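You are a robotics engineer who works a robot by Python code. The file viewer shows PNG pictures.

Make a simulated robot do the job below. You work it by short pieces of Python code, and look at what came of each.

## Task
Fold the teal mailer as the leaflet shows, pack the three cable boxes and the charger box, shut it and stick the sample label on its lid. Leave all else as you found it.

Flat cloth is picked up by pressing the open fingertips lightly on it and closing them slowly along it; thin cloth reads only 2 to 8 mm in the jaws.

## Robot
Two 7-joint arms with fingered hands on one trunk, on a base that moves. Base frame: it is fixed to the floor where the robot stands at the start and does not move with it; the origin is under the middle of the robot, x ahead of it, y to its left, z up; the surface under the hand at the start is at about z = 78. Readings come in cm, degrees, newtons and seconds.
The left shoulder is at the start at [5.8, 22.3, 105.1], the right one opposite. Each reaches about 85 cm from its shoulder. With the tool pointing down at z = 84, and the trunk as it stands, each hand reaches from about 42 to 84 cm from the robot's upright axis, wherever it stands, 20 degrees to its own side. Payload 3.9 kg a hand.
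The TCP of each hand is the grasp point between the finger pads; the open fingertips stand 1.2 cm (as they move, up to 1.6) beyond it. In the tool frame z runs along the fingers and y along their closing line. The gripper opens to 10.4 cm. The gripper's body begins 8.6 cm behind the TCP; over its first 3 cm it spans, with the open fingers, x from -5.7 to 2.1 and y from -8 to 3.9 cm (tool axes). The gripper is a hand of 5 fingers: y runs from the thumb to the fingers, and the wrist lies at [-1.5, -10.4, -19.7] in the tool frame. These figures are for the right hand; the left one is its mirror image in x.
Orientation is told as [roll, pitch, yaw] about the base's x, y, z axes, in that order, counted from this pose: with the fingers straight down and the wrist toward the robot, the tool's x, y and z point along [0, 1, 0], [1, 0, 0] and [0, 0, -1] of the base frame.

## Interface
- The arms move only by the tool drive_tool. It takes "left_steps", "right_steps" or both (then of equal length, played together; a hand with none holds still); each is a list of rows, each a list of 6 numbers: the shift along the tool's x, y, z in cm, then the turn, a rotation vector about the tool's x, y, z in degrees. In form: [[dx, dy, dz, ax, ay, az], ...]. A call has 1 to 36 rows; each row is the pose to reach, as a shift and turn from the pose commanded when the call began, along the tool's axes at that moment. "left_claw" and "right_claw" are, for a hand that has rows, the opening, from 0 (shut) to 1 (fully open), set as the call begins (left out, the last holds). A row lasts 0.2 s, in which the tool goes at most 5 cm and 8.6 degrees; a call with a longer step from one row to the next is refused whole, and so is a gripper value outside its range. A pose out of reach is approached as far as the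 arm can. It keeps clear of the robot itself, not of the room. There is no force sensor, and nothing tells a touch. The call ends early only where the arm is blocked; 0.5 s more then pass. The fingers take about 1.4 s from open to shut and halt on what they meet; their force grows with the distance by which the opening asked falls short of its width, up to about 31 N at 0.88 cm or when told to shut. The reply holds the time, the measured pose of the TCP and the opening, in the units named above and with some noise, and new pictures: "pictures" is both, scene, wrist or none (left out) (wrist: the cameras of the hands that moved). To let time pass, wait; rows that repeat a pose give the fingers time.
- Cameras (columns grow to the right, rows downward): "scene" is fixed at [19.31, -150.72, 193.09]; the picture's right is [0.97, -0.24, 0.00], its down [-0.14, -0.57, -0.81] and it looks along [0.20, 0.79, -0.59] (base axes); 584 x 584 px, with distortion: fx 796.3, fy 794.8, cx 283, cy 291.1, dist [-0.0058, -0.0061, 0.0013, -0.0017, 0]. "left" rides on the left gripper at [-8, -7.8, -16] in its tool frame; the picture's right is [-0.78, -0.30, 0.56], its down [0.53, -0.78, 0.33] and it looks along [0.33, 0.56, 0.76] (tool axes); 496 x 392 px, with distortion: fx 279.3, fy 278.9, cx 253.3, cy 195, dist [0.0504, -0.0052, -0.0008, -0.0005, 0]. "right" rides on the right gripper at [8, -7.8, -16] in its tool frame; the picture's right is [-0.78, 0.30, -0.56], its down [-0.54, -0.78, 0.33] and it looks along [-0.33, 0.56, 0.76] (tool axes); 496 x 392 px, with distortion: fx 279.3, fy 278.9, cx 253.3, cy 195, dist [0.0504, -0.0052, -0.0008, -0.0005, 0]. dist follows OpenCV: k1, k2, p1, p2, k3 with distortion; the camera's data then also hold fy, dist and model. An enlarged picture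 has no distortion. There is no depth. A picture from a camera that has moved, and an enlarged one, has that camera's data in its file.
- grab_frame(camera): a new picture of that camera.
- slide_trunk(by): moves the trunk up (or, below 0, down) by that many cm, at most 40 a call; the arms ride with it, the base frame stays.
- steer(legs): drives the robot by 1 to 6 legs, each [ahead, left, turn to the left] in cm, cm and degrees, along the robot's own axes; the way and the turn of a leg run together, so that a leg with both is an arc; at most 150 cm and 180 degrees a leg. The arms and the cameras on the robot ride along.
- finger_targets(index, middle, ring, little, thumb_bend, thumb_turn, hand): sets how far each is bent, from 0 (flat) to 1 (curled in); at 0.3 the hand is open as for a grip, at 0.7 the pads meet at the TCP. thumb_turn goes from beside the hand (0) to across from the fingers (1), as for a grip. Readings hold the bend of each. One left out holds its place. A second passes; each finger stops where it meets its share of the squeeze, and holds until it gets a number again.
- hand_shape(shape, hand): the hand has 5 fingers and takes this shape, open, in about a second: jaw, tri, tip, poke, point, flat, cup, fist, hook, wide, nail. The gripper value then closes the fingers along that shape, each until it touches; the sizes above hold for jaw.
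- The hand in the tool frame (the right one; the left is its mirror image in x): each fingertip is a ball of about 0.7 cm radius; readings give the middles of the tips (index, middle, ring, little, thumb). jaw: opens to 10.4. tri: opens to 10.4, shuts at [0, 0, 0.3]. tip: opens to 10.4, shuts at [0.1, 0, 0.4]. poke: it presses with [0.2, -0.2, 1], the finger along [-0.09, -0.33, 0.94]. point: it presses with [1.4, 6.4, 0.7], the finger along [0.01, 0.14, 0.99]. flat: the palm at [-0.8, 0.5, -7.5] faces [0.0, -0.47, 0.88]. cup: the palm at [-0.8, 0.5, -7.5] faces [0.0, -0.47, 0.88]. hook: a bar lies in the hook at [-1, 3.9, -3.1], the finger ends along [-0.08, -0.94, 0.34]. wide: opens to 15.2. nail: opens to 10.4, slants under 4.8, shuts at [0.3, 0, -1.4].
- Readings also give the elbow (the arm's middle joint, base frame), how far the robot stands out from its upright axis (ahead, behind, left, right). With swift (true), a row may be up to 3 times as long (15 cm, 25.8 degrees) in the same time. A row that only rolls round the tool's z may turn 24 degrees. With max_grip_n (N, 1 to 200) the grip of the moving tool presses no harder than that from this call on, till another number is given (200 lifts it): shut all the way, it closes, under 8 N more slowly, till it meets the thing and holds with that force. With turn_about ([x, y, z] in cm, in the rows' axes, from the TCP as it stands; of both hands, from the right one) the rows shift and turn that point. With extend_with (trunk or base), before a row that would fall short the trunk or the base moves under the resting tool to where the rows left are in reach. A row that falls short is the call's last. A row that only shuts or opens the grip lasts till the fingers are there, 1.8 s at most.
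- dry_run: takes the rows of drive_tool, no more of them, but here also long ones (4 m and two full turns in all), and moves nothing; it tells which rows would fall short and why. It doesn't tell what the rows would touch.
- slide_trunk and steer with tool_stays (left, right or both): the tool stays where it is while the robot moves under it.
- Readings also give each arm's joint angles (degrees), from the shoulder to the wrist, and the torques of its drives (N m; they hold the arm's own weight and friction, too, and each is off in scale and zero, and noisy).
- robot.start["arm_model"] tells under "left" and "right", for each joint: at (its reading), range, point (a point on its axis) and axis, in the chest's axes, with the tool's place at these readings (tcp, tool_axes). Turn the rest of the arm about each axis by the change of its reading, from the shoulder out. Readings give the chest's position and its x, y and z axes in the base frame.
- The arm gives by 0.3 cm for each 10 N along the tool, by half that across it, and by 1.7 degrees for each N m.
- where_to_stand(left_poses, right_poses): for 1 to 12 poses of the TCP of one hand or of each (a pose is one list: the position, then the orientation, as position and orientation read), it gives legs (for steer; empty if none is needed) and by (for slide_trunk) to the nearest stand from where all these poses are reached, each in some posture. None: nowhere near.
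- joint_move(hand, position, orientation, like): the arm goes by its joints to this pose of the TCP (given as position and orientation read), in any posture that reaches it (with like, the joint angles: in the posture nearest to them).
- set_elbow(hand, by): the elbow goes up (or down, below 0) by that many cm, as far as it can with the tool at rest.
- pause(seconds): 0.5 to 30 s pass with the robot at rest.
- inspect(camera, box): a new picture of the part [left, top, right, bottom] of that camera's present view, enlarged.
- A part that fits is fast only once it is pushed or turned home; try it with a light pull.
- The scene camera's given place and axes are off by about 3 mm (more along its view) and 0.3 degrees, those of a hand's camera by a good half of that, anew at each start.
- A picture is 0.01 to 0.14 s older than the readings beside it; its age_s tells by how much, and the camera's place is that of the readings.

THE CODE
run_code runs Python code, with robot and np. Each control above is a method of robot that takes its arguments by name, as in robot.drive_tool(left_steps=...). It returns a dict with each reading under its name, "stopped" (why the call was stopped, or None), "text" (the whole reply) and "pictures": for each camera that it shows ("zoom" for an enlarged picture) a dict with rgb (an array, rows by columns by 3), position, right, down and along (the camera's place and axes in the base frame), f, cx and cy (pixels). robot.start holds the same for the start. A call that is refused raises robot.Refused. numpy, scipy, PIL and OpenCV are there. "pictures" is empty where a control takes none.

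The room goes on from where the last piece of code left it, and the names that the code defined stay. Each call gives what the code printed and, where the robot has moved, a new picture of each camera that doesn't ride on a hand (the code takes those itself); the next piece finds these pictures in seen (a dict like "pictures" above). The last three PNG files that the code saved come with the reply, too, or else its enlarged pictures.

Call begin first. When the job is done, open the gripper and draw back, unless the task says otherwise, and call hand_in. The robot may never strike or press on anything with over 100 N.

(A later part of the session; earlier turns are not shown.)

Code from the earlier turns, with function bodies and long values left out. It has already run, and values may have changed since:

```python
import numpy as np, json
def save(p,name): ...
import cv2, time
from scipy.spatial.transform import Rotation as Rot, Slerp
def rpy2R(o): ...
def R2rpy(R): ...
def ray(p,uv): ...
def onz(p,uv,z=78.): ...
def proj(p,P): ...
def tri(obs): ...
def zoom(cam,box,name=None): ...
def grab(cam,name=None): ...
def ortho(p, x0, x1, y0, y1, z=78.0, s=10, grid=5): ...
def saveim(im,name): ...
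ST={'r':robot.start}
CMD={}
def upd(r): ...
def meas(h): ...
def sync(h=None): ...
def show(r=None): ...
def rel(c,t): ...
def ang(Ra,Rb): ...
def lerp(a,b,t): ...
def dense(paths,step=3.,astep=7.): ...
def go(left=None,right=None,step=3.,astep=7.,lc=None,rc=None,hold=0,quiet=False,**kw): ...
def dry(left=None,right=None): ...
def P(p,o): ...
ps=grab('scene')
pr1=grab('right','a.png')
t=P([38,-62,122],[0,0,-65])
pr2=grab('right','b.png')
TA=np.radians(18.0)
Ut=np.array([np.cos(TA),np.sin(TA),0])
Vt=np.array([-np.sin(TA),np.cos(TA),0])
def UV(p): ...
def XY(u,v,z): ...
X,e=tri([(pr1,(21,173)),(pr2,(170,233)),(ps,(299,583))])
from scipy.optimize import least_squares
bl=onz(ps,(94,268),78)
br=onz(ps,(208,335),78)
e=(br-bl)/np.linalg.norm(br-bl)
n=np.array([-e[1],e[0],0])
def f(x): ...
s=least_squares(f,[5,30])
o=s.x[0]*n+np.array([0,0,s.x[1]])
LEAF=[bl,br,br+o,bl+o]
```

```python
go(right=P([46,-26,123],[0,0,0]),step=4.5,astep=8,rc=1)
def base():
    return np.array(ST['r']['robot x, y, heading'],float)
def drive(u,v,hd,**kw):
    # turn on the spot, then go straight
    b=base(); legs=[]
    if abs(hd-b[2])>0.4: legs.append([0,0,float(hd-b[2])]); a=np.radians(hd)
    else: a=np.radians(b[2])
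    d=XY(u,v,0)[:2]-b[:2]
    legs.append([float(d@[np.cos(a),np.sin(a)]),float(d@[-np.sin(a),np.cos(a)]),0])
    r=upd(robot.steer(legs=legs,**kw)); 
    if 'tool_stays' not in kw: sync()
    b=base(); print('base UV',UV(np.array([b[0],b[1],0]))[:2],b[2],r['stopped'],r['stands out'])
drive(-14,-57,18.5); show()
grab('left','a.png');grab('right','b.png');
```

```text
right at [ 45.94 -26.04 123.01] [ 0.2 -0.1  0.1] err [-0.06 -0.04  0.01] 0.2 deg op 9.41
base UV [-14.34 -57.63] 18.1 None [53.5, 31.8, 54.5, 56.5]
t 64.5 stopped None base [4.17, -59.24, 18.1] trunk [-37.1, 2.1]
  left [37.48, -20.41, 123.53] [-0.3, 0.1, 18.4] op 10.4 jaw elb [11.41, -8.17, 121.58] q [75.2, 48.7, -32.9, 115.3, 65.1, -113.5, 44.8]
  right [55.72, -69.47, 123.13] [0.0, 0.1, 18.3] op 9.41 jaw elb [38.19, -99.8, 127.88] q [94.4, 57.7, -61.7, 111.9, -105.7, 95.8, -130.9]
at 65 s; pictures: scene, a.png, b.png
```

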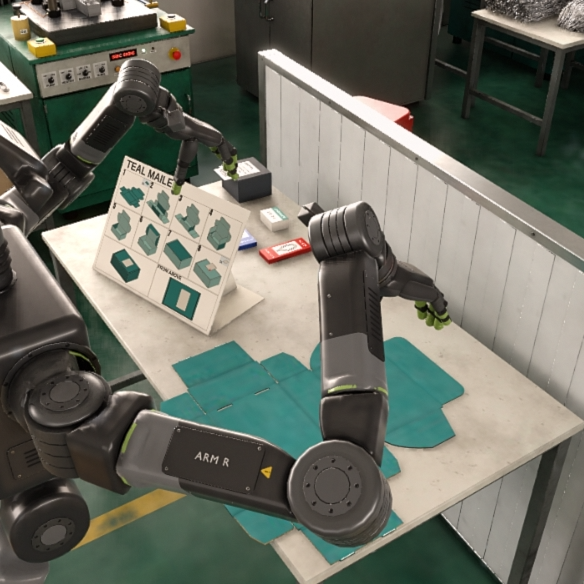

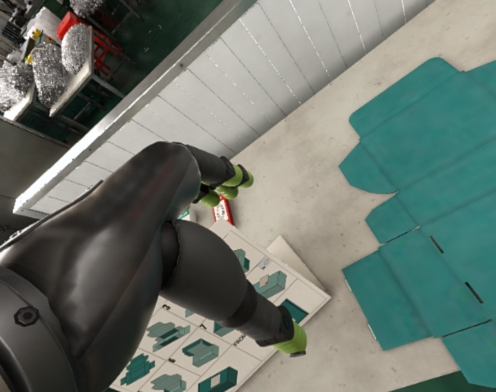

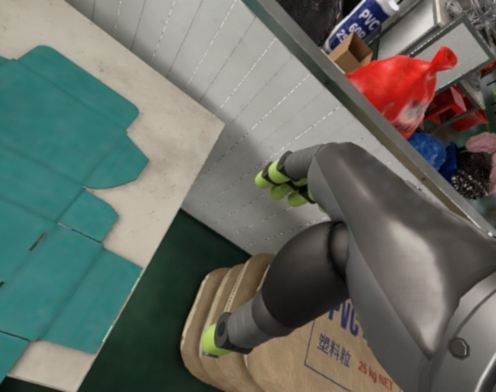

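```python
def orthoT(p,u0,u1,v0,v1,z=78.,s=12,grid=5,toW=None):
    toW=toW or (lambda u,v,z: u[:,None]*Ut+v[:,None]*Vt+z[:,None]*np.array([0,0,1.]))
    us=np.arange(u1,u0,-1/s); vs=np.arange(v1,v0,-1/s)
    X,Y=np.meshgrid(us,vs,indexing='ij')
    Pw=toW(X.ravel(),Y.ravel(),np.full(X.size,z))
    uv=proj(p,Pw).reshape(X.shape+(2,)).astype(np.float32)
    back=((Pw-np.array(p['position']))@np.array(p['along'])).reshape(X.shape)<=0.5
    uv[back]=-10
    im=np.ascontiguousarray(cv2.remap(np.asarray(p['rgb']).astype(np.uint8),uv[...,0],uv[...,1],cv2.INTER_CUBIC))
    if grid:
        for x in np.arange(np.ceil(u0/grid)*grid,u1,grid):
            r=int(round((u1-x)*s)); cv2.putText(im,'%g'%x,(1,r+4),0,0.4,(255,255,0),1)
            for y in np.arange(np.ceil(v0/grid)*grid,v1,grid):
                c=int(round((v1-y)*s)); cv2.circle(im,(c,r),1,(255,0,0),-1)
        for y in np.arange(np.ceil(v0/grid)*grid,v1,grid):
            c=int(round((v1-y)*s)); cv2.putText(im,'%g'%y,(c-12,12),0,0.4,(255,255,0),1)
    return im
RT=Rot.from_euler('z',18,degrees=True).as_matrix()
def T(p,o): return (XY(*p),RT@rpy2R(o))
def inT(h):
    p,R=meas(h); return UV(p),R2rpy(RT.T@R)
print(inT('left'),inT('right'))
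tl=T([34,-38,118],[0,0,0]); tr=T([34,-72,118],[0,0,0])
print(dry(tl,tr)[:100])
go(tl,tr)
pl=zoom('left',[250,0,496,392],'a.png'); pr=zoom('right',[0,0,246,392])
saveim(orthoT(pl,5,75,-90,-20,78.2),'b.png'); saveim(orthoT(pr,5,75,-90,-20,78.2),'c.png')
```

```text
(array([ 29.34, -30.99, 123.53]), array([-0.3,  0.1,  0.4])) (array([ 31.53, -83.29, 123.13]), array([0. , 0.1, 0.3]))
every row is in reach
left fingertips at the last pose, as now bent (base frame): [[49.7, -24.7, 117
  left at [ 43.96 -25.85 118.16] [ 0.   0.  17.7] err [-0.12 -0.22  0.16] 0.3 deg op 10.4
  right at [ 54.54 -58.2  117.93] [ 0.3  0.  18.2] err [-0.05 -0.23 -0.07] 0.4 deg op 9.41
at 69 s; pictures: scene, a.png, b.png, c.png
```

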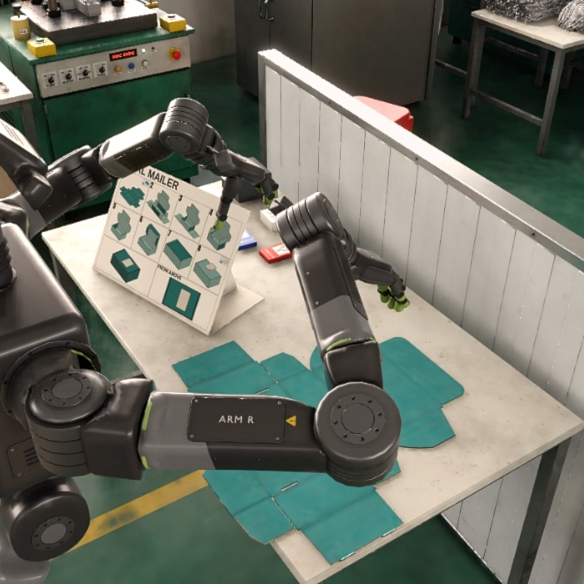

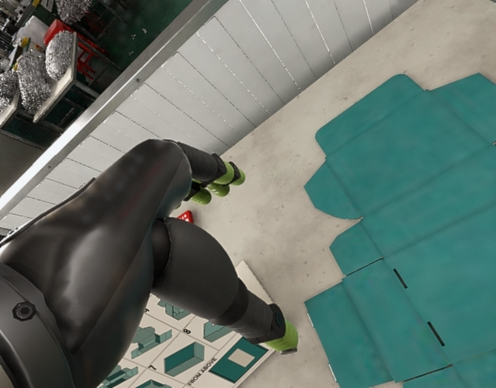

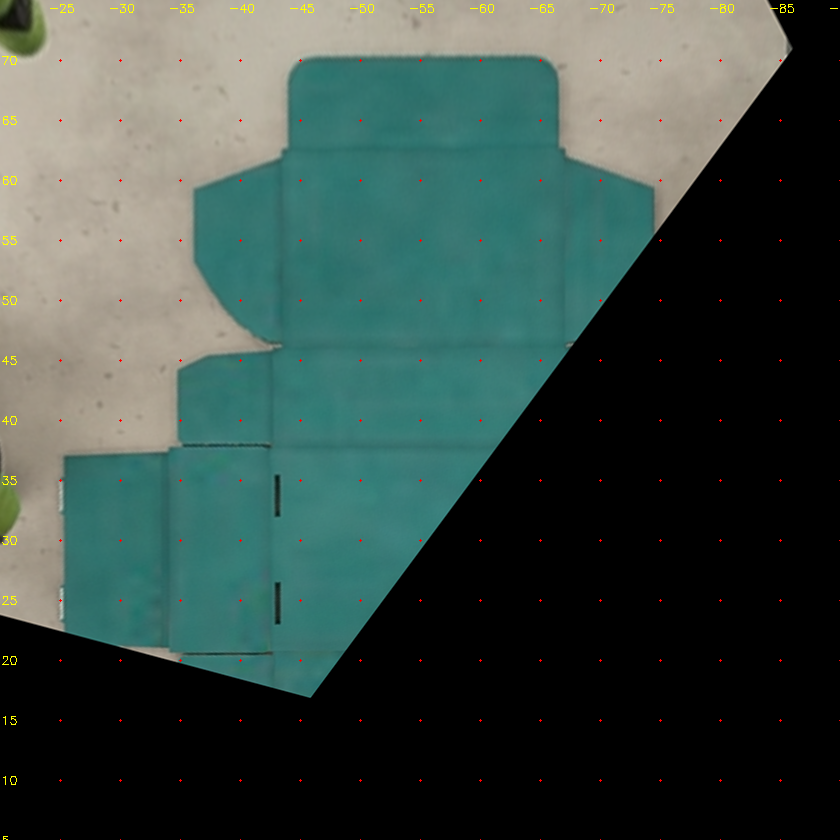

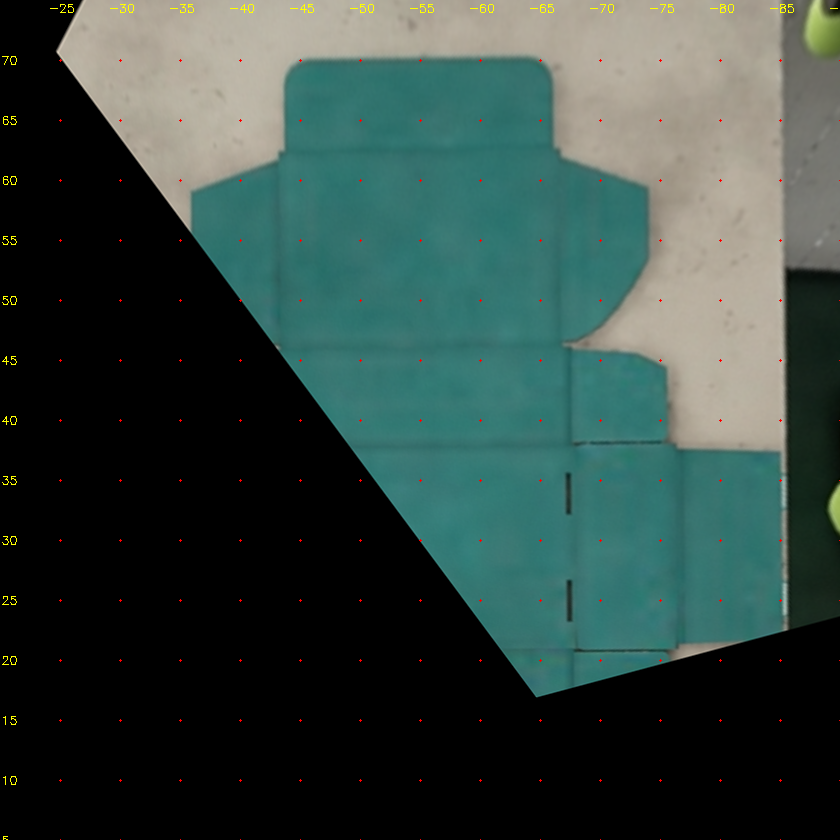

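```python
zoom('scene',[375,365,473,463],'a.png');
zoom('scene',[310,470,408,568],'b.png');
zoom('scene',[160,320,258,418],'c.png');
```

```text
at 72 s; pictures: a.png, b.png, c.png
```

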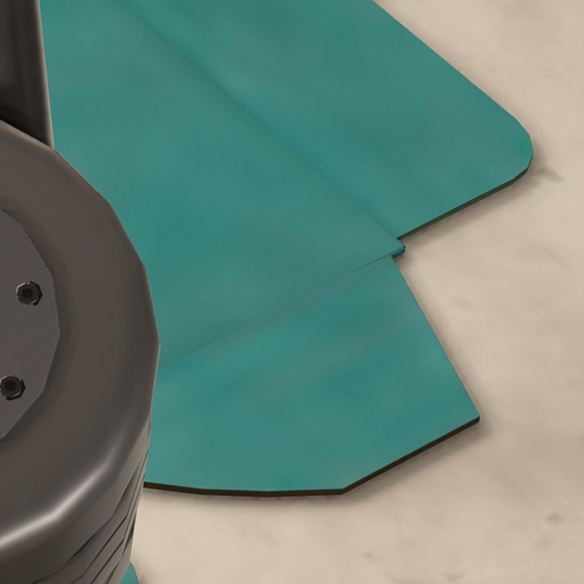

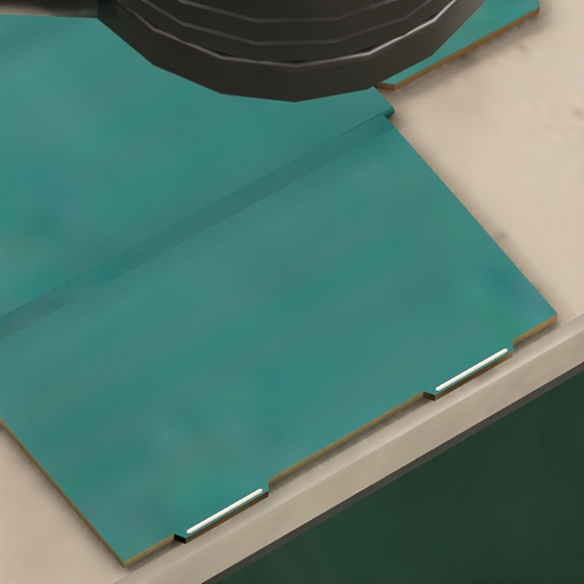

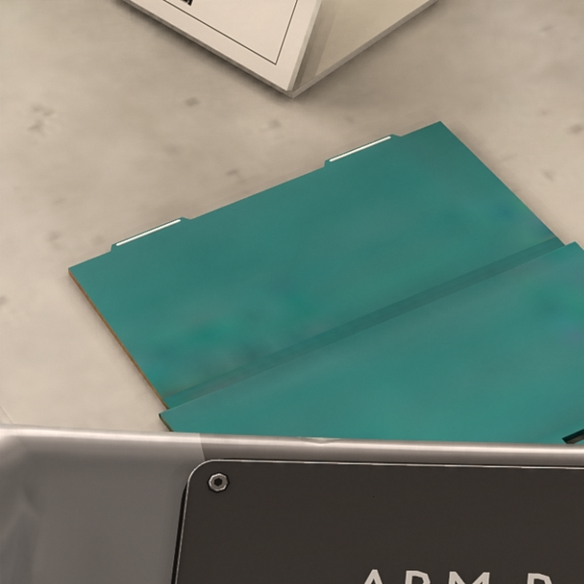

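```python
r=upd(robot.slide_trunk(by=-5)); sync(); print(r['stands out'],r['chest position'],UV(np.array(r['chest position'])))
drive(-19,-57,18.1); show()
def tipT(tip,off,o):
    R=RT@rpy2R(o); return (XY(*tip)-R@np.array(off,float),R)
for yaw in (-90,-70,-45):
    print(yaw,dry(left=T([30,-50,79.5],[0,0,yaw]))[:160])
for yaw in (20,35,45,60):
    print(yaw,dry(right=[tipT([13,-61,76],[-1.1,10.1,-1.5],[0,0,yaw]),tipT([24,-61,85],[-1.1,10.1,-1.5],[0,0,yaw])])[:160])
```

```text
[56.0, 35.5, 48.9, 50.0] [1.86, -59.98, 120.61] [-16.77 -57.62 120.61]
base UV [-18.98 -57.08] 18.4 None [56.0, 35.5, 49.0, 50.0]
t 76.8 stopped None base [-0.41, -60.15, 18.4] trunk [-32.0, 7.1]
  left [39.28, -26.78, 113.23] [0.2, -0.2, 17.8] op 10.4 jaw elb [12.38, -12.49, 113.19] q [71.8, 37.3, -39.4, 112.6, 52.3, -110.5, 47.8]
  right [49.83, -59.09, 113.12] [0.3, -0.1, 18.2] op 9.41 jaw elb [38.37, -92.24, 122.32] q [93.7, 41.9, -69.7, 111.7, -114.8, 95.2, -115.8]
-90 every row is in reach
left fingertips at the last pose, as now bent (base frame): [[45.2, -43.9, 79.1], [46.9, -43.5, 79.0], [48.5, -43.1, 79.4], [49.8, -42.3, 
-70 every row is in reach
left fingertips at the last pose, as now bent (base frame): [[47.1, -43.2, 79.1], [48.5, -42.2, 79.0], [49.9, -41.2, 79.4], [50.9, -40.1, 
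-45 every row is in reach
left fingertips at the last pose, as now bent (base frame): [[48.9, -41.4, 79.1], [49.7, -39.9, 79.0], [50.6, -38.5, 79.4], [51.0, -37.0, 
20 right hand would fall short: row 1, 2 (row 1: joint 3, 5 at its end (1 is at the shoulder); short by 10.7 cm and 5.0 degrees; another posture of the arm reaches
35 right hand would fall short: row 1, 2 (row 1: joint 5 at its end (1 is at the shoulder); short by 11.6 cm and 9.0 degrees; another posture of the arm reaches th
45 every row is in reach
right fingertips at the last pose, as now bent (base frame): [[38.2, -53.7, 83.2], [39.8, -54.4, 83.0], [41.2, -55.0, 83.4], [42.5, -56.0,
60 every row is in reach
right fingertips at the last pose, as now bent (base frame): [[39.1, -54.5, 83.3], [40.8, -54.8, 83.1], [42.4, -55.0, 83.4], [43.9, -55.6,
at 77 s; pictures: scene
```

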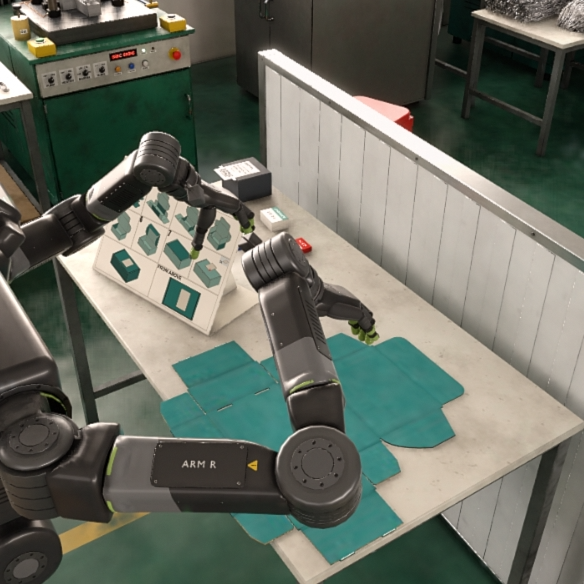

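```python
AM=robot.start['arm_model']
def fk(h,q,r=None):
    r=r or ST['r']; m=AM[h]; C=np.array(r['chest axes']).T; c=np.array(r['chest position'])
    R=np.eye(3); t=np.zeros(3); pts=[];axs=[]
    for i in range(7):
        a=np.array(m['axis'][i]); p=np.array(m['point'][i])
        pts.append(C@(R@p+t)+c); axs.append(C@R@a)
        Ri=Rot.from_rotvec(a*np.radians(q[i]-m['at'][i])).as_matrix()
        t=R@(p-Ri@p)+t; R=R@Ri
    return C@(R@np.array(m['tcp'])+t)+c, C@R@np.array(m['tool_axes']).T, np.array(pts),np.array(axs)
def jac(h):
    p,R,pts,axs=fk(h,ST['r'][h+'_joint angles'])
    return np.array([np.cross(axs[i],(p-pts[i])/100) for i in range(7)]).T, axs.T
def tips(h):
    p,R=meas(h); return np.array([UV(p+R@np.array(f)) for f in ST['r'][h+'_fingertips']])
def leafclear():
    p,R,pts,axs=fk('left',ST['r']['left_joint angles'])
    a,b=np.meshgrid(np.linspace(0,1,20),np.linspace(0,1,20))
    L=LEAF[0]+a.ravel()[:,None]*(LEAF[1]-LEAF[0])+b.ravel()[:,None]*(LEAF[3]-LEAF[0])
    ch=[pts[1],pts[3],pts[5],p+R@np.array([1,0,-8]),p]
    S=np.concatenate([np.linspace(ch[i],ch[i+1],12) for i in range(4)])
    return np.linalg.norm(S[:,None]-L[None],axis=2).min()
for h in ('left','right'):
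    p,R,pts,axs=fk(h,ST['r'][h+'_joint angles']); print(p-meas(h)[0],ang(R,meas(h)[1]),pts[3],ST['r'][h+'_elbow'], meas(h)[1].T@(pts[5]-p))
go(T([30,-42,108],[0,0,-35]),T([24,-80,110],[0,0,30]))
go(T([30,-48,92],[0,0,-70]),T([15,-78,100],[0,0,50])); print(leafclear()); show()
go(T([30,-48,82],[0,0,-70])); print(leafclear()); print(tips('left'))
grab('left','a.png');grab('right','b.png');
```

```text
[-0.21 -0.07 -0.  ] 0.19796298631324427 [ 12.33 -12.58 113.04] [12.38, -12.49, 113.19] [  1.48 -10.5  -19.69]
[-0.14 -0.21 -0.02] 0.19736430824234868 [ 38.3  -92.39 122.27] [38.37, -92.24, 122.32] [ -1.43 -10.48 -19.71]
  left at [ 41.76 -30.51 107.96] [  0.1   0.1 -17.1] err [ 0.25  0.16 -0.04] 0.2 deg op 10.4
  right at [ 47.42 -68.61 110.03] [-0.2  0.  47.9] err [-0.13  0.06  0.03] 0.2 deg op 9.41
  left at [ 43.39 -36.51  91.88] [ -0.1  -0.1 -51.8] err [ 0.03 -0.13 -0.12] 0.2 deg op 10.4
  right at [ 38.33 -69.52 100.01] [-0.1  0.  68.1] err [-0.04  0.03  0.01] 0.1 deg op 9.41
29.145859158048015
t 83.2 stopped None base [-0.38, -60.14, 18.4] trunk [-32.0, 7.1]
  left [43.39, -36.51, 91.88] [-0.1, -0.1, -51.8] op 10.4 jaw elb [11.16, -16.13, 103.94] q [53.0, 31.8, -48.7, 92.8, 73.5, -73.8, -25.7]
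  right [38.33, -69.52, 100.01] [-0.1, 0.0, 68.1] op 9.41 jaw elb [25.39, -108.42, 117.99] q [68.9, 77.8, -67.1, 135.0, -97.1, 57.3, -172.6]
  left at [ 43.37 -36.51  82.03] [ -0.1  -0.1 -51.8] err [ 0.01 -0.13  0.03] 0.2 deg op 10.4
25.311396886117425
[[ 31.36 -53.79  81.83]
 [ 33.04 -53.25  81.63]
 [ 34.65 -52.69  81.99]
 [ 35.97 -52.08  83.86]
 [ 28.03 -42.59  81.8 ]]
at 85 s; pictures: scene, a.png, b.png
```

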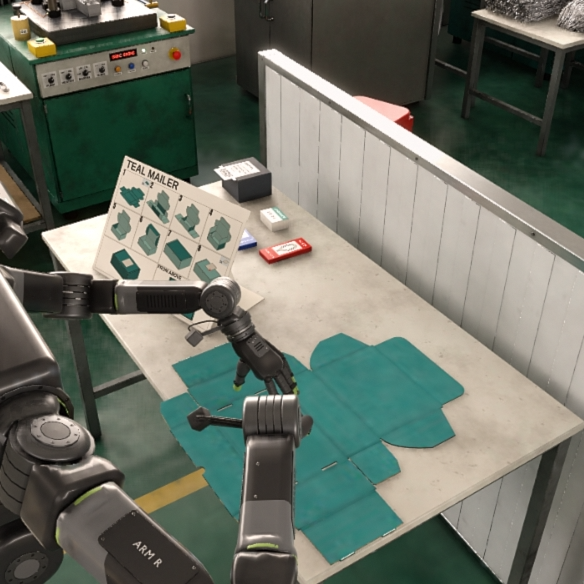

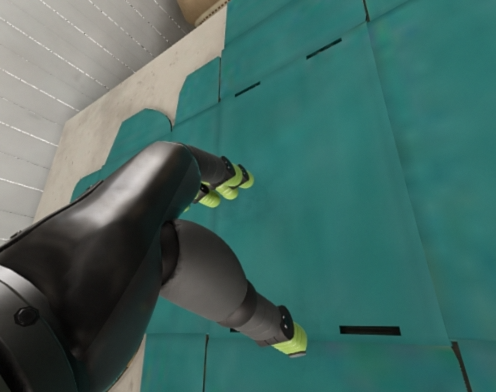

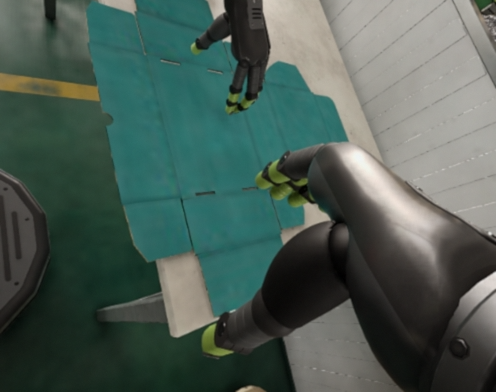

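```python
def tq(h,n=1):
    return np.array(ST['r'][h+'_joint torques'])
def force(h,t0):
    Jv,Jw=jac(h)
    d=tq(h)-t0
    F=np.linalg.lstsq(Jv.T,-d,rcond=None)[0]
    return RT.T@F
go(T([29.5,-52,81],[0,0,-80]))
go(T([29.5,-52,80.5],[0,0,-80]))
t0=tq('left')
for z in np.arange(80.2,78.9,-0.15):
    go(T([29.5,-52,z],[0,0,-80]),quiet=True)
    print('%.2f'%z,meas('left')[0][2],ST['r']['left_orientation'],np.array(ST['r']['left_fingertips'])[[0,1,2,4],1:].ravel(),force('left',t0))
    if meas('left')[0][2]-z>0.25: break
print(tips('left'))
```

```text
left at [ 44.19 -40.32  81.1 ] [  0.    0.  -62.1] err [0.06 0.02 0.1 ] 0.1 deg op 10.4
  left at [ 44.18 -40.33  80.42] [  0.    0.2 -62. ] err [ 0.05  0.01 -0.08] 0.2 deg op 10.4
80.20 80.17 [0.1, 0.1, -62.0] [ 5.8   0.21  5.87  0.41  5.9   0.05 -5.86  0.22] [0.64 0.25 0.55]
80.05 79.98 [0.0, 0.0, -62.2] [ 5.8   0.21  5.87  0.41  5.9   0.05 -5.86  0.22] [0.46 0.32 0.59]
79.90 79.77 [-0.1, 0.1, -62.0] [ 5.8   0.21  5.87  0.41  5.9   0.05 -5.86  0.22] [0.53 0.31 0.47]
79.75 79.67 [-0.1, 0.1, -62.0] [ 5.8   0.21  5.87  0.41  5.9   0.05 -5.86  0.22] [0.77 0.1  0.34]
79.60 79.62 [-0.1, 0.1, -62.0] [ 5.8   0.21  5.87  0.41  5.9   0.05 -5.86  0.22] [1.25 0.1  0.08]
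79.45 79.43 [-0.1, 0.0, -62.0] [ 5.8   0.21  5.87  0.41  5.9   0.05 -5.86  0.22] [ 0.7  -0.89  1.73]
79.30 79.4 [0.0, -0.1, -62.2] [ 5.8   0.21  5.87  0.41  5.9   0.05 -5.86  0.22] [ 0.34 -0.78  3.05]
79.15 79.36 [0.1, -0.4, -62.0] [ 5.8   0.21  5.92  0.33  5.9   0.05 -5.86  0.22] [0.54 0.36 5.7 ]
79.00 79.33 [0.2, -0.7, -62.0] [ 5.8   0.21  5.9   0.45  5.9   0.05 -5.86  0.22] [-0.19  0.69  6.51]
[[ 29.88 -57.74  79.19]
 [ 31.58 -57.54  78.96]
 [ 33.32 -57.23  79.36]
 [ 34.71 -56.85  81.25]
 [ 28.59 -46.13  79.04]]
at 93 s; pictures: scene
```

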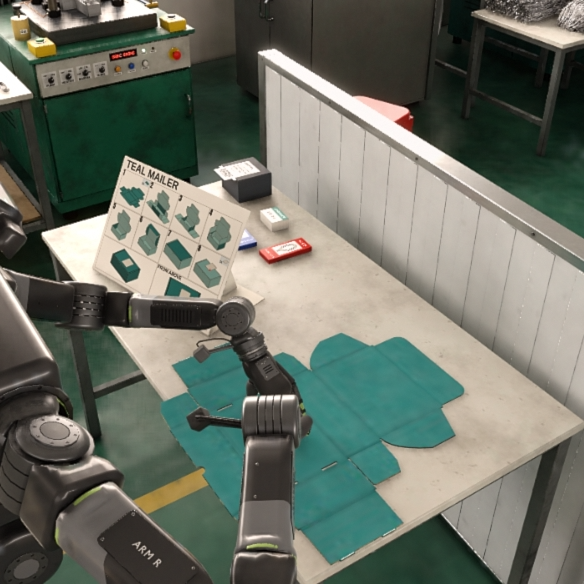

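```python
go(T([29.5,-52,78.85],[0,0,-80])); print(force('left',t0))
upd(robot.hand_shape(shape='flat',hand='right')); r=upd(robot.pause(seconds=1)); print(r['right_fingertips'],r['right_bend'])
pr=grab('right','a.png')
saveim(orthoT(pr,5,45,-90,-35,78.2,16),'b.png')
```

```text
left at [ 44.27 -40.25  79.31] [  0.3  -1.1 -62.1] err [0.14 0.09 0.46] 1.1 deg op 10.42
[-0.82  0.2   8.6 ]
[[1.21, 9.59, -2.34], [-1.05, 10.62, -1.96], [-3.32, 9.71, -2.39], [-5.49, 7.44, -3.32], [4.02, 5.58, -4.7]] [0.0, 0.0, 0.0, 0.02, 0.7, 0.0]
at 98 s; pictures: scene, a.png, b.png
```

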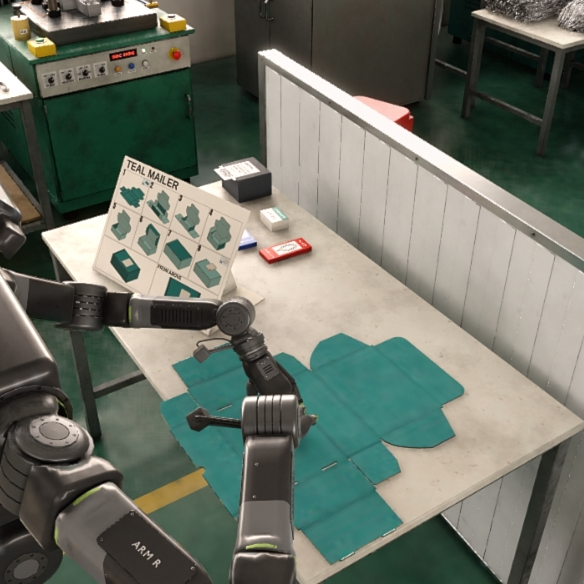

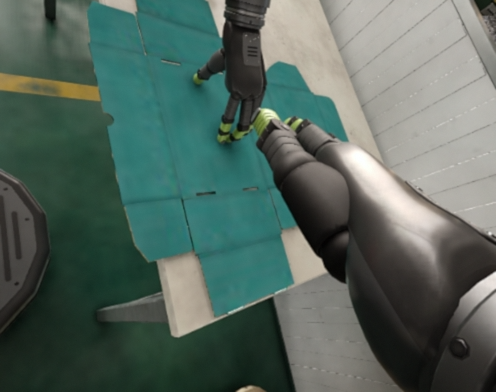

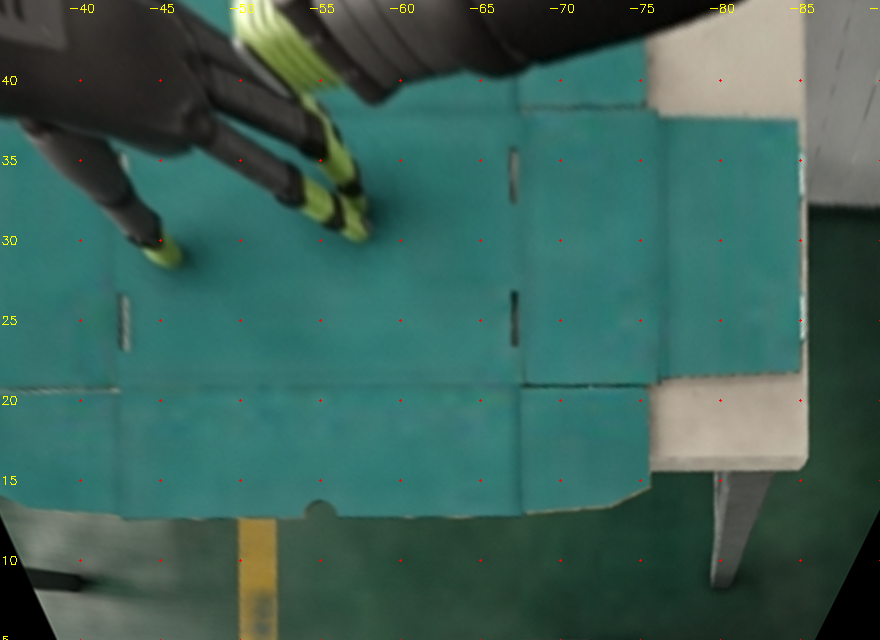

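```python
RING=[-3.32,9.71,-2.39]
def fw(th,r=6.6,d=0.85,v=-62.5,hu=20.9,o=[0,0,45]):
    a=np.radians(th)
    return tipT([hu-r*np.cos(a)-d*np.sin(a),v,78.2+r*np.sin(a)-d*np.cos(a)],RING,o)
path=[tipT([9,-64,90],RING,[0,0,45]),tipT([9,-62.5,75.3],RING,[0,0,45])]
print(dry(right=path)[:200])
go(right=path); show(); print(tips('right'))
go(right=tipT([14.0,-62.5,75.3],RING,[0,0,45]),step=1.5); tr0=tq('right')
grab('right','a.png')
for th in (0,10,20,30,45):
    go(right=fw(th,6.8),step=1,quiet=True); print(th,force('right',tr0),force('left',t0))
grab('right','b.png'); grab('left','c.png')
```

```text
right hand would fall short: row 1, 2 (row 1: joint 4 at its end (1 is at the shoulder); short by 15.7 cm and 4.0 degrees; another posture of the arm reaches the last pose; with extend_with the robot 
  right at [ 33.52 -68.36  96.21] [-0.1  0.  66.8] err [13.01 -4.56 23.3 ] 3.8 deg op 0.0
t 99.4 stopped None base [-0.38, -60.14, 18.4] trunk [-32.0, 7.1]
  left [44.26, -40.21, 79.33] [0.2, -1.2, -62.2] op 10.4 jaw elb [11.87, -20.62, 99.33] q [46.0, 23.4, -54.3, 76.4, 74.4, -63.4, -47.4]
  right [33.52, -68.36, 96.21] [-0.1, 0.0, 66.8] op 0.0 flat elb [25.42, -108.16, 116.61] q [62.5, 77.4, -71.0, 143.7, -113.4, 54.4, -159.2]
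[[ 16.16 -67.36  98.55]
 [ 18.54 -68.07  98.17]
 [ 19.65 -70.25  98.61]
 [ 19.75 -73.4   99.7 ]
 [ 11.4  -68.52 100.9 ]]
  right at [ 38.24 -66.45  96.29] [-0.1  0.  66.8] err [12.98 -4.19 23.38] 3.8 deg op 0.0
0 [-2.63 -0.74  1.94] [-0.28 -0.21  8.56]
10 [-4.03 -3.    2.95] [-1.79  0.71  8.33]
20 [-2.6  -0.99  0.03] [-0.85  0.04  7.97]
30 [-5.59 -4.26  2.77] [-0.44 -0.35  8.24]
45 [-4.43 -2.96  1.37] [-0.63 -0.2   8.22]
at 105 s; pictures: scene, a.png, b.png, c.png
```

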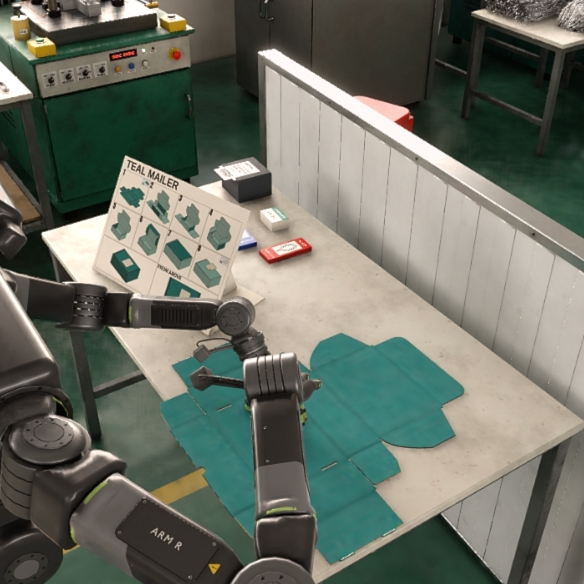

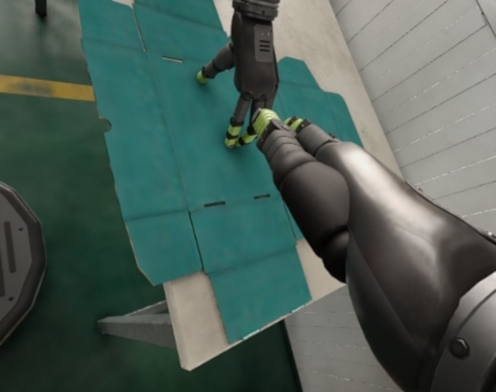

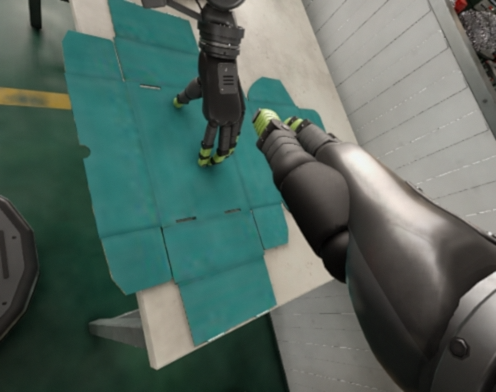

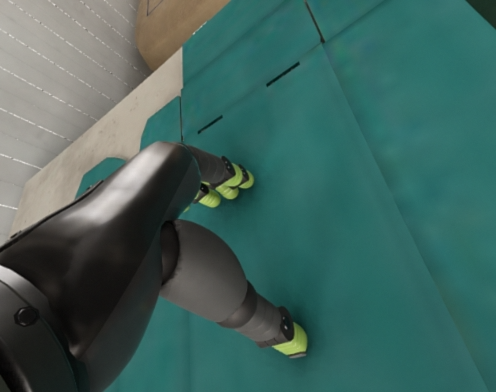

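```python
class Abort(Exception): pass
def go(left=None,right=None,step=3.,astep=7.,lc=None,rc=None,hold=0,quiet=False,check=True,tol=1.6,**kw):
    paths={}
    for h,p in (('left',left),('right',right)):
        if p is not None: paths[h]=p if isinstance(p,list) else [p]
    d=dense(paths,step,astep)
    for h in d: d[h]+=[d[h][-1]]*hold
    n=len(next(iter(d.values())))
    for i in range(0,n,36):
        a={}
        for h in d: a[h+'_steps']=[rel(CMD[h],t) for t in d[h][i:i+36]]
        if check:
            tx=robot.dry_run(**a)['text']
            if 'fall short' in tx: raise Abort(tx[:500])
        a.update(kw)
        if i==0:
            if lc is not None: a['left_claw']=float(lc)
            if rc is not None: a['right_claw']=float(rc)
        r=upd(robot.drive_tool(**a))
        head=r['text'].split('time:')[0].strip()
        if head: print('REPLY:',head[:400])
        if r['stopped'] or 'short' in r['text']:
            for h in d: sync(h)
            raise Abort(str(r['stopped'])+' | '+' '.join(l for l in r['text'].split('\n') if 'short' in l))
        for h in d:
            CMD[h]=d[h][min(i+35,n-1)]
            e=np.linalg.norm(meas(h)[0]-CMD[h][0])
            if e>tol: raise Abort('%s is %.1f cm off its aim'%(h,e))
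    if not quiet:
        for h in d:
            m=meas(h); print(' ',h,'at',*inT(h),'err',UV(m[0]-CMD[h][0]),'%.1f deg'%ang(m[1],CMD[h][1]),'op',r[h+'_opening'])
    return True
sync('right'); print(inT('right'),tips('right'))
o=[0,0,45]
path=[tipT([22,-68,94],RING,o),tipT([14,-65,84],RING,o),tipT([9,-63,81],RING,o),tipT([9,-62.5,75.3],RING,o)]
print(dry(right=path)[:200])
go(right=path); show(); print(tips('right'))
grab('right','a.png');
```

```text
(array([ 17.35, -74.88, 103.46]), array([-0.1, -0.1, 48.7])) [[ 22.77 -66.87 105.81]
 [ 25.14 -67.59 105.44]
 [ 26.25 -69.77 105.87]
 [ 26.48 -72.73 107.14]
 [ 18.   -68.03 108.16]]
right hand would fall short: row 3, 4 (row 3: joint 5, 7 at its end (1 is at the shoulder); short by 2.0 cm and 0.0 degrees; another posture of the arm reaches the last pose; with extend_with the robo
Traceback (most recent call last):
  File "code21", line 37, in <module>
    go(right=path); show(); print(tips('right'))
    ~~^^^^^^^^^^^^
  File "code21", line 14, in go
    if 'fall short' in tx: raise Abort(tx[:500])
                           ^^^^^^^^^^^^^^^^^^^^^
Abort: right hand would fall short: row 13, 14, 15 (row 13: joint 5, 7 at its end (1 is at the shoulder); short by 1.9 cm and 0.0 degrees; another posture of the arm reaches the last pose; with extend_with the robot looks for a place from which the rows are in reach)
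right fingertips at the last pose, as now bent (base frame): [[23.6, -54.8, 75.3], [26.1, -55.0, 74.9], [27.6, -56.8, 75.3], [28.7, -59.6, 76.5], [19.3, -57.1, 77.6]]
at 105 s; pictures: scene
```

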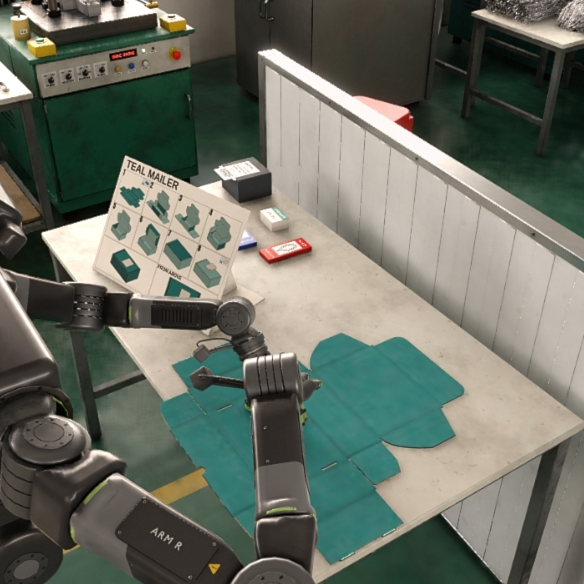

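```python
LIM=np.array(AM['left']['range'])
def ik(h,t,q0,r=None,w=0.002):
    q0=np.clip(np.array(q0,float),LIM[:,0]+1,LIM[:,1]-1)
    def f(q):
        p,R,_,_=fk(h,q,r)
        return np.r_[p-t[0],Rot.from_matrix(R@t[1].T).as_rotvec(degrees=True)*0.5,(q-q0)*w]
    s=least_squares(f,q0,bounds=(LIM[:,0],LIM[:,1]))
    return s.x,np.linalg.norm(s.fun[:6])
t=T([28,-90,108],[0,0,40])
go(right=t); show()
q=np.array(ST['r']['right_joint angles']); q2=q.copy(); q2[4]+=180; q2[5]*=-1; q2[6]+=180
print(q2,ik('right',t,q2))
def jmove(h,t,like=None):
    a=dict(hand=h,position=list(map(float,t[0])),orientation=list(map(float,R2rpy(t[1]))))
    if like is not None: a['like']=list(map(float,like))
    r=upd(robot.joint_move(**a)); CMD[h]=(np.array(t[0]),t[1])
    if r['stopped'] or np.linalg.norm(meas(h)[0]-t[0])>0.6: sync(h); print(r['text'][:300])
    print(h,inT(h),r[h+'_joint angles'])
try: jmove('right',t,q2)
except robot.Refused as e: print('refused',e)
print(force('left',t0))
```

```text
Traceback (most recent call last):
  File "code22", line 10, in <module>
    go(right=t); show()
    ~~^^^^^^^^^
  File "code21", line 14, in go
    if 'fall short' in tx: raise Abort(tx[:500])
                           ^^^^^^^^^^^^^^^^^^^^^
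Abort: right hand would fall short: row 3, 4, 5, 6, 7 (row 3: joint 7 at its end (1 is at the shoulder); short by 1.9 cm and 1.0 degrees; another posture of the arm reaches the last pose; with extend_with the robot looks for a place from which the rows are in reach)
right fingertips at the last pose, as now bent (base frame): [[58.5, -68.2, 110.2], [61.0, -68.5, 109.8], [62.4, -70.5, 110.2], [63.1, -73.4, 111.4], [54.0, -70.1, 112.5]]
at 105 s; pictures: scene
```

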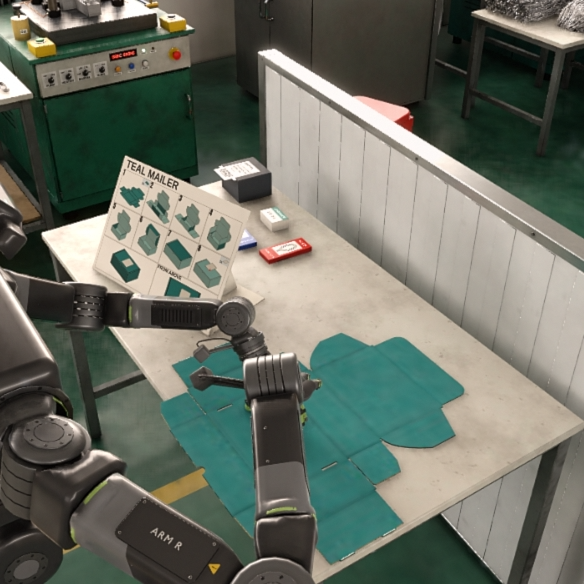

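```python
def jmove(h,t,like=None):
    a=dict(hand=h,position=list(map(float,t[0])),orientation=list(map(float,R2rpy(t[1]))))
    if like is not None: a['like']=list(map(float,like))
    r=upd(robot.joint_move(**a)); CMD[h]=(np.array(t[0]),t[1])
    if r['stopped'] or np.linalg.norm(meas(h)[0]-t[0])>0.6: sync(h); print(r['text'][:300])
    print(h,inT(h),r[h+'_joint angles'])
t=T([38,-88,110],[0,-35,15])
go(right=[T([28,-82,106],[0,-10,20]),t]); show()
q=np.array(ST['r']['right_joint angles']); q2=q.copy(); q2[4]+=180; q2[5]*=-1; q2[6]+=180
print(q2,ik('right',t,q2))
try: jmove('right',t,q2)
except robot.Refused as e: print('refused',e)
print(force('left',t0))
```

```text
right at [ 37.97 -88.07 109.69] [  0.1 -34.5  15. ] err [-0.03 -0.07 -0.31] 0.5 deg op 0.0
t 107.7 stopped None base [-0.38, -60.14, 18.4] trunk [-32.0, 7.1]
  left [44.23, -40.36, 79.22] [0.2, -1.1, -62.2] op 10.39 jaw elb [11.89, -20.56, 99.64] q [46.0, 23.4, -54.4, 76.5, 74.4, -63.5, -47.3]
  right [63.33, -72.03, 109.69] [0.1, -34.5, 33.0] op 0.0 flat elb [27.7, -106.68, 116.85] q [68.2, 72.7, -63.2, 109.0, -132.1, 31.8, -140.6]
[ 68.2  72.7 -63.2 109.   47.9 -31.8  39.4] (array([ 68.42,  72.43, -63.02, 108.93,  47.74, -31.9 ,  39.49]), np.float64(7.116786184219085e-06))
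right (array([ 38.12, -88.21, 109.94]), array([  0.2, -34.9,  14.9])) [69.2, 72.9, -64.5, 109.0, 47.5, -31.2, 40.2]
[-0.66 -0.    8.15]
at 112 s; pictures: scene
```

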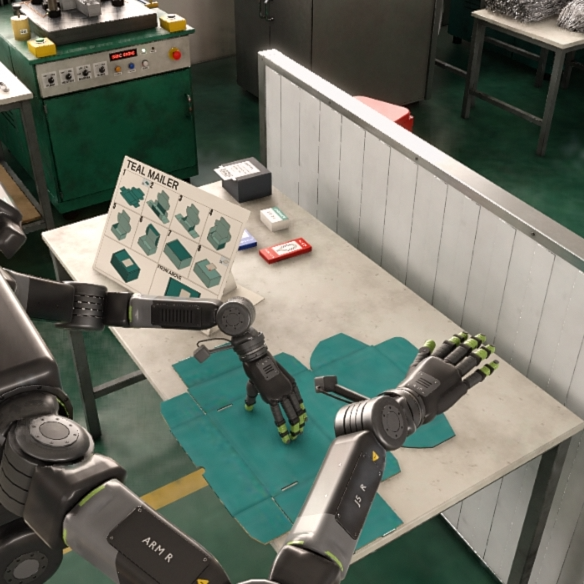

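```python
o=[0,0,45]
path=[tipT([26,-72,96],RING,o),tipT([14,-65,84],RING,o),tipT([9,-63,81],RING,o),tipT([9,-62.5,75.3],RING,o)]
print(dry(right=path+[fw(0),fw(45),fw(90),fw(120)])[:200])
go(right=path); show(); print(tips('right'))
grab('right','a.png');
```

```text
every row is in reach
right fingertips at the last pose, as now bent (base frame): [[37.6, -50.2, 84.4], [40.1, -50.4, 84.0], [41.6, -52.2, 84.4], [42.6, -55.1, 85.6], [33.2, -52.5, 86.7]]
  right at [ -0.08 -67.01  72.85] [ 0.2 -0.1 44.8] err [ 0.13  0.   -0.06] 0.3 deg op 0.0
t 117.1 stopped None base [-0.38, -60.14, 18.4] trunk [-32.0, 7.1]
  left [44.21, -40.36, 79.18] [0.2, -1.0, -62.1] op 10.33 jaw elb [11.99, -20.65, 99.24] q [46.0, 23.2, -54.5, 76.2, 74.2, -63.4, -47.3]
  right [20.63, -63.76, 72.85] [0.2, -0.1, 62.8] op 0.0 flat elb [23.77, -101.66, 101.25] q [25.1, 53.5, -92.5, 130.2, -7.9, -51.9, 55.5]
[[  5.87 -59.41  75.21]
 [  8.2  -60.28  74.82]
 [  9.15 -62.54  75.25]
 [  9.18 -65.51  76.5 ]
 [  1.05 -60.25  77.57]]
at 117 s; pictures: scene, a.png
```

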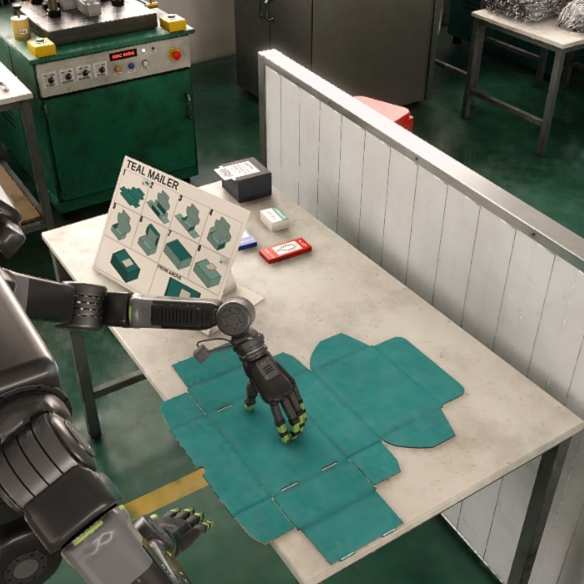

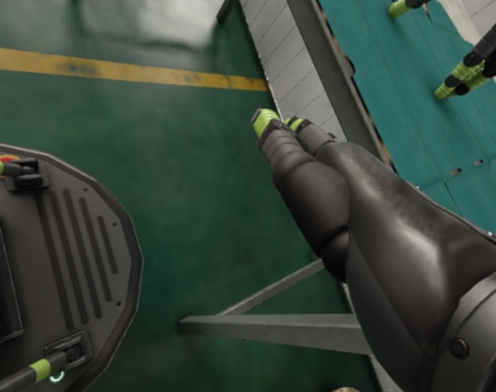

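```python
go(right=tipT([13.9,-62.5,75.3],RING,[0,0,45]),step=1.5); tr0=tq('right')
for th in (0,10,20,30,45):
    go(right=fw(th,6.9),step=1,quiet=True); print(th,force('right',tr0),force('left',t0))
grab('right','b.png'); grab('left','c.png');
```

```text
right at [  4.68 -66.96  72.97] [ 0.1 -0.1 44.7] err [-0.01  0.06  0.06] 0.3 deg op 0.0
0 [-1.16 -0.01 -1.65] [ 4.44 -2.05  7.67]
10 [-0.37 -0.06 -1.44] [ 4.7  -2.28  8.14]
20 [ 0.16  0.45 -2.87] [ 4.96 -2.37  8.51]
30 [-3.23 -1.04 -0.4 ] [ 4.91 -1.85  8.88]
45 [-3.48 -1.45  0.3 ] [ 4.69 -2.82  8.91]
at 124 s; pictures: scene, b.png, c.png
```

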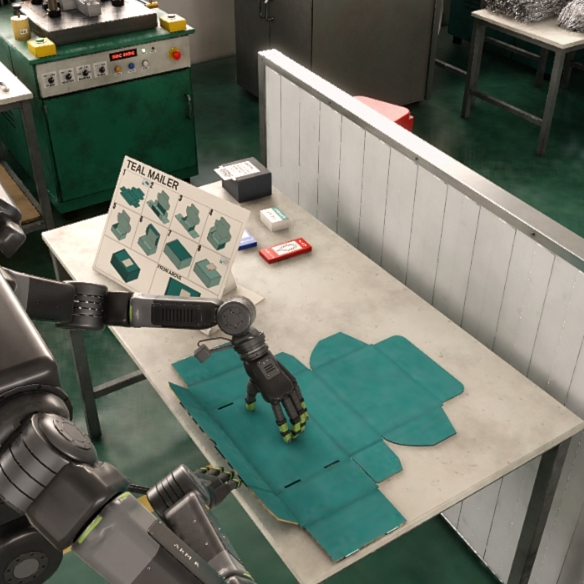

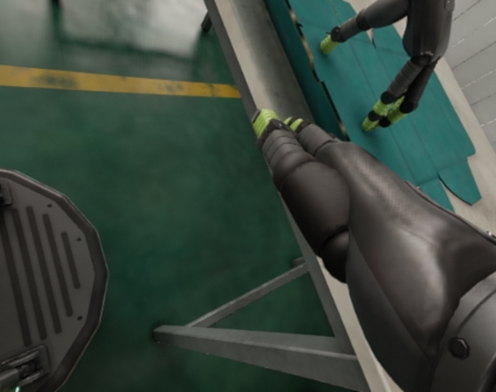

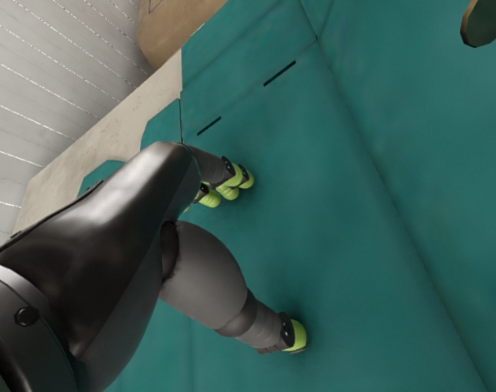

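```python
for th in (60,75,90):
    go(right=fw(th,6.5,hu=21.3),step=1,quiet=True); print(th,force('right',tr0),force('left',t0))
zoom('scene',[150,330,390,570],'a.png')
go(right=[fw(60,6.5,hu=21.3),fw(40,7.5,hu=20),tipT([11,-62.5,82],RING,[0,0,45])],step=1.5)
zoom('scene',[150,330,390,570],'b.png'); grab('right','c.png');
```

```text
60 [-4.47 -3.79  0.7 ] [ 2.84 -1.34  7.66]
75 [-7.2  -3.03  1.41] [ 3.73 -1.31  7.57]
90 [-7.19 -2.15  2.11] [ 5.51 -2.53  6.22]
  right at [  1.91 -66.88  79.62] [ 0.1 -0.1 44.7] err [0.12 0.14 0.01] 0.3 deg op 0.0
at 131 s; pictures: scene, a.png, b.png, c.png
```

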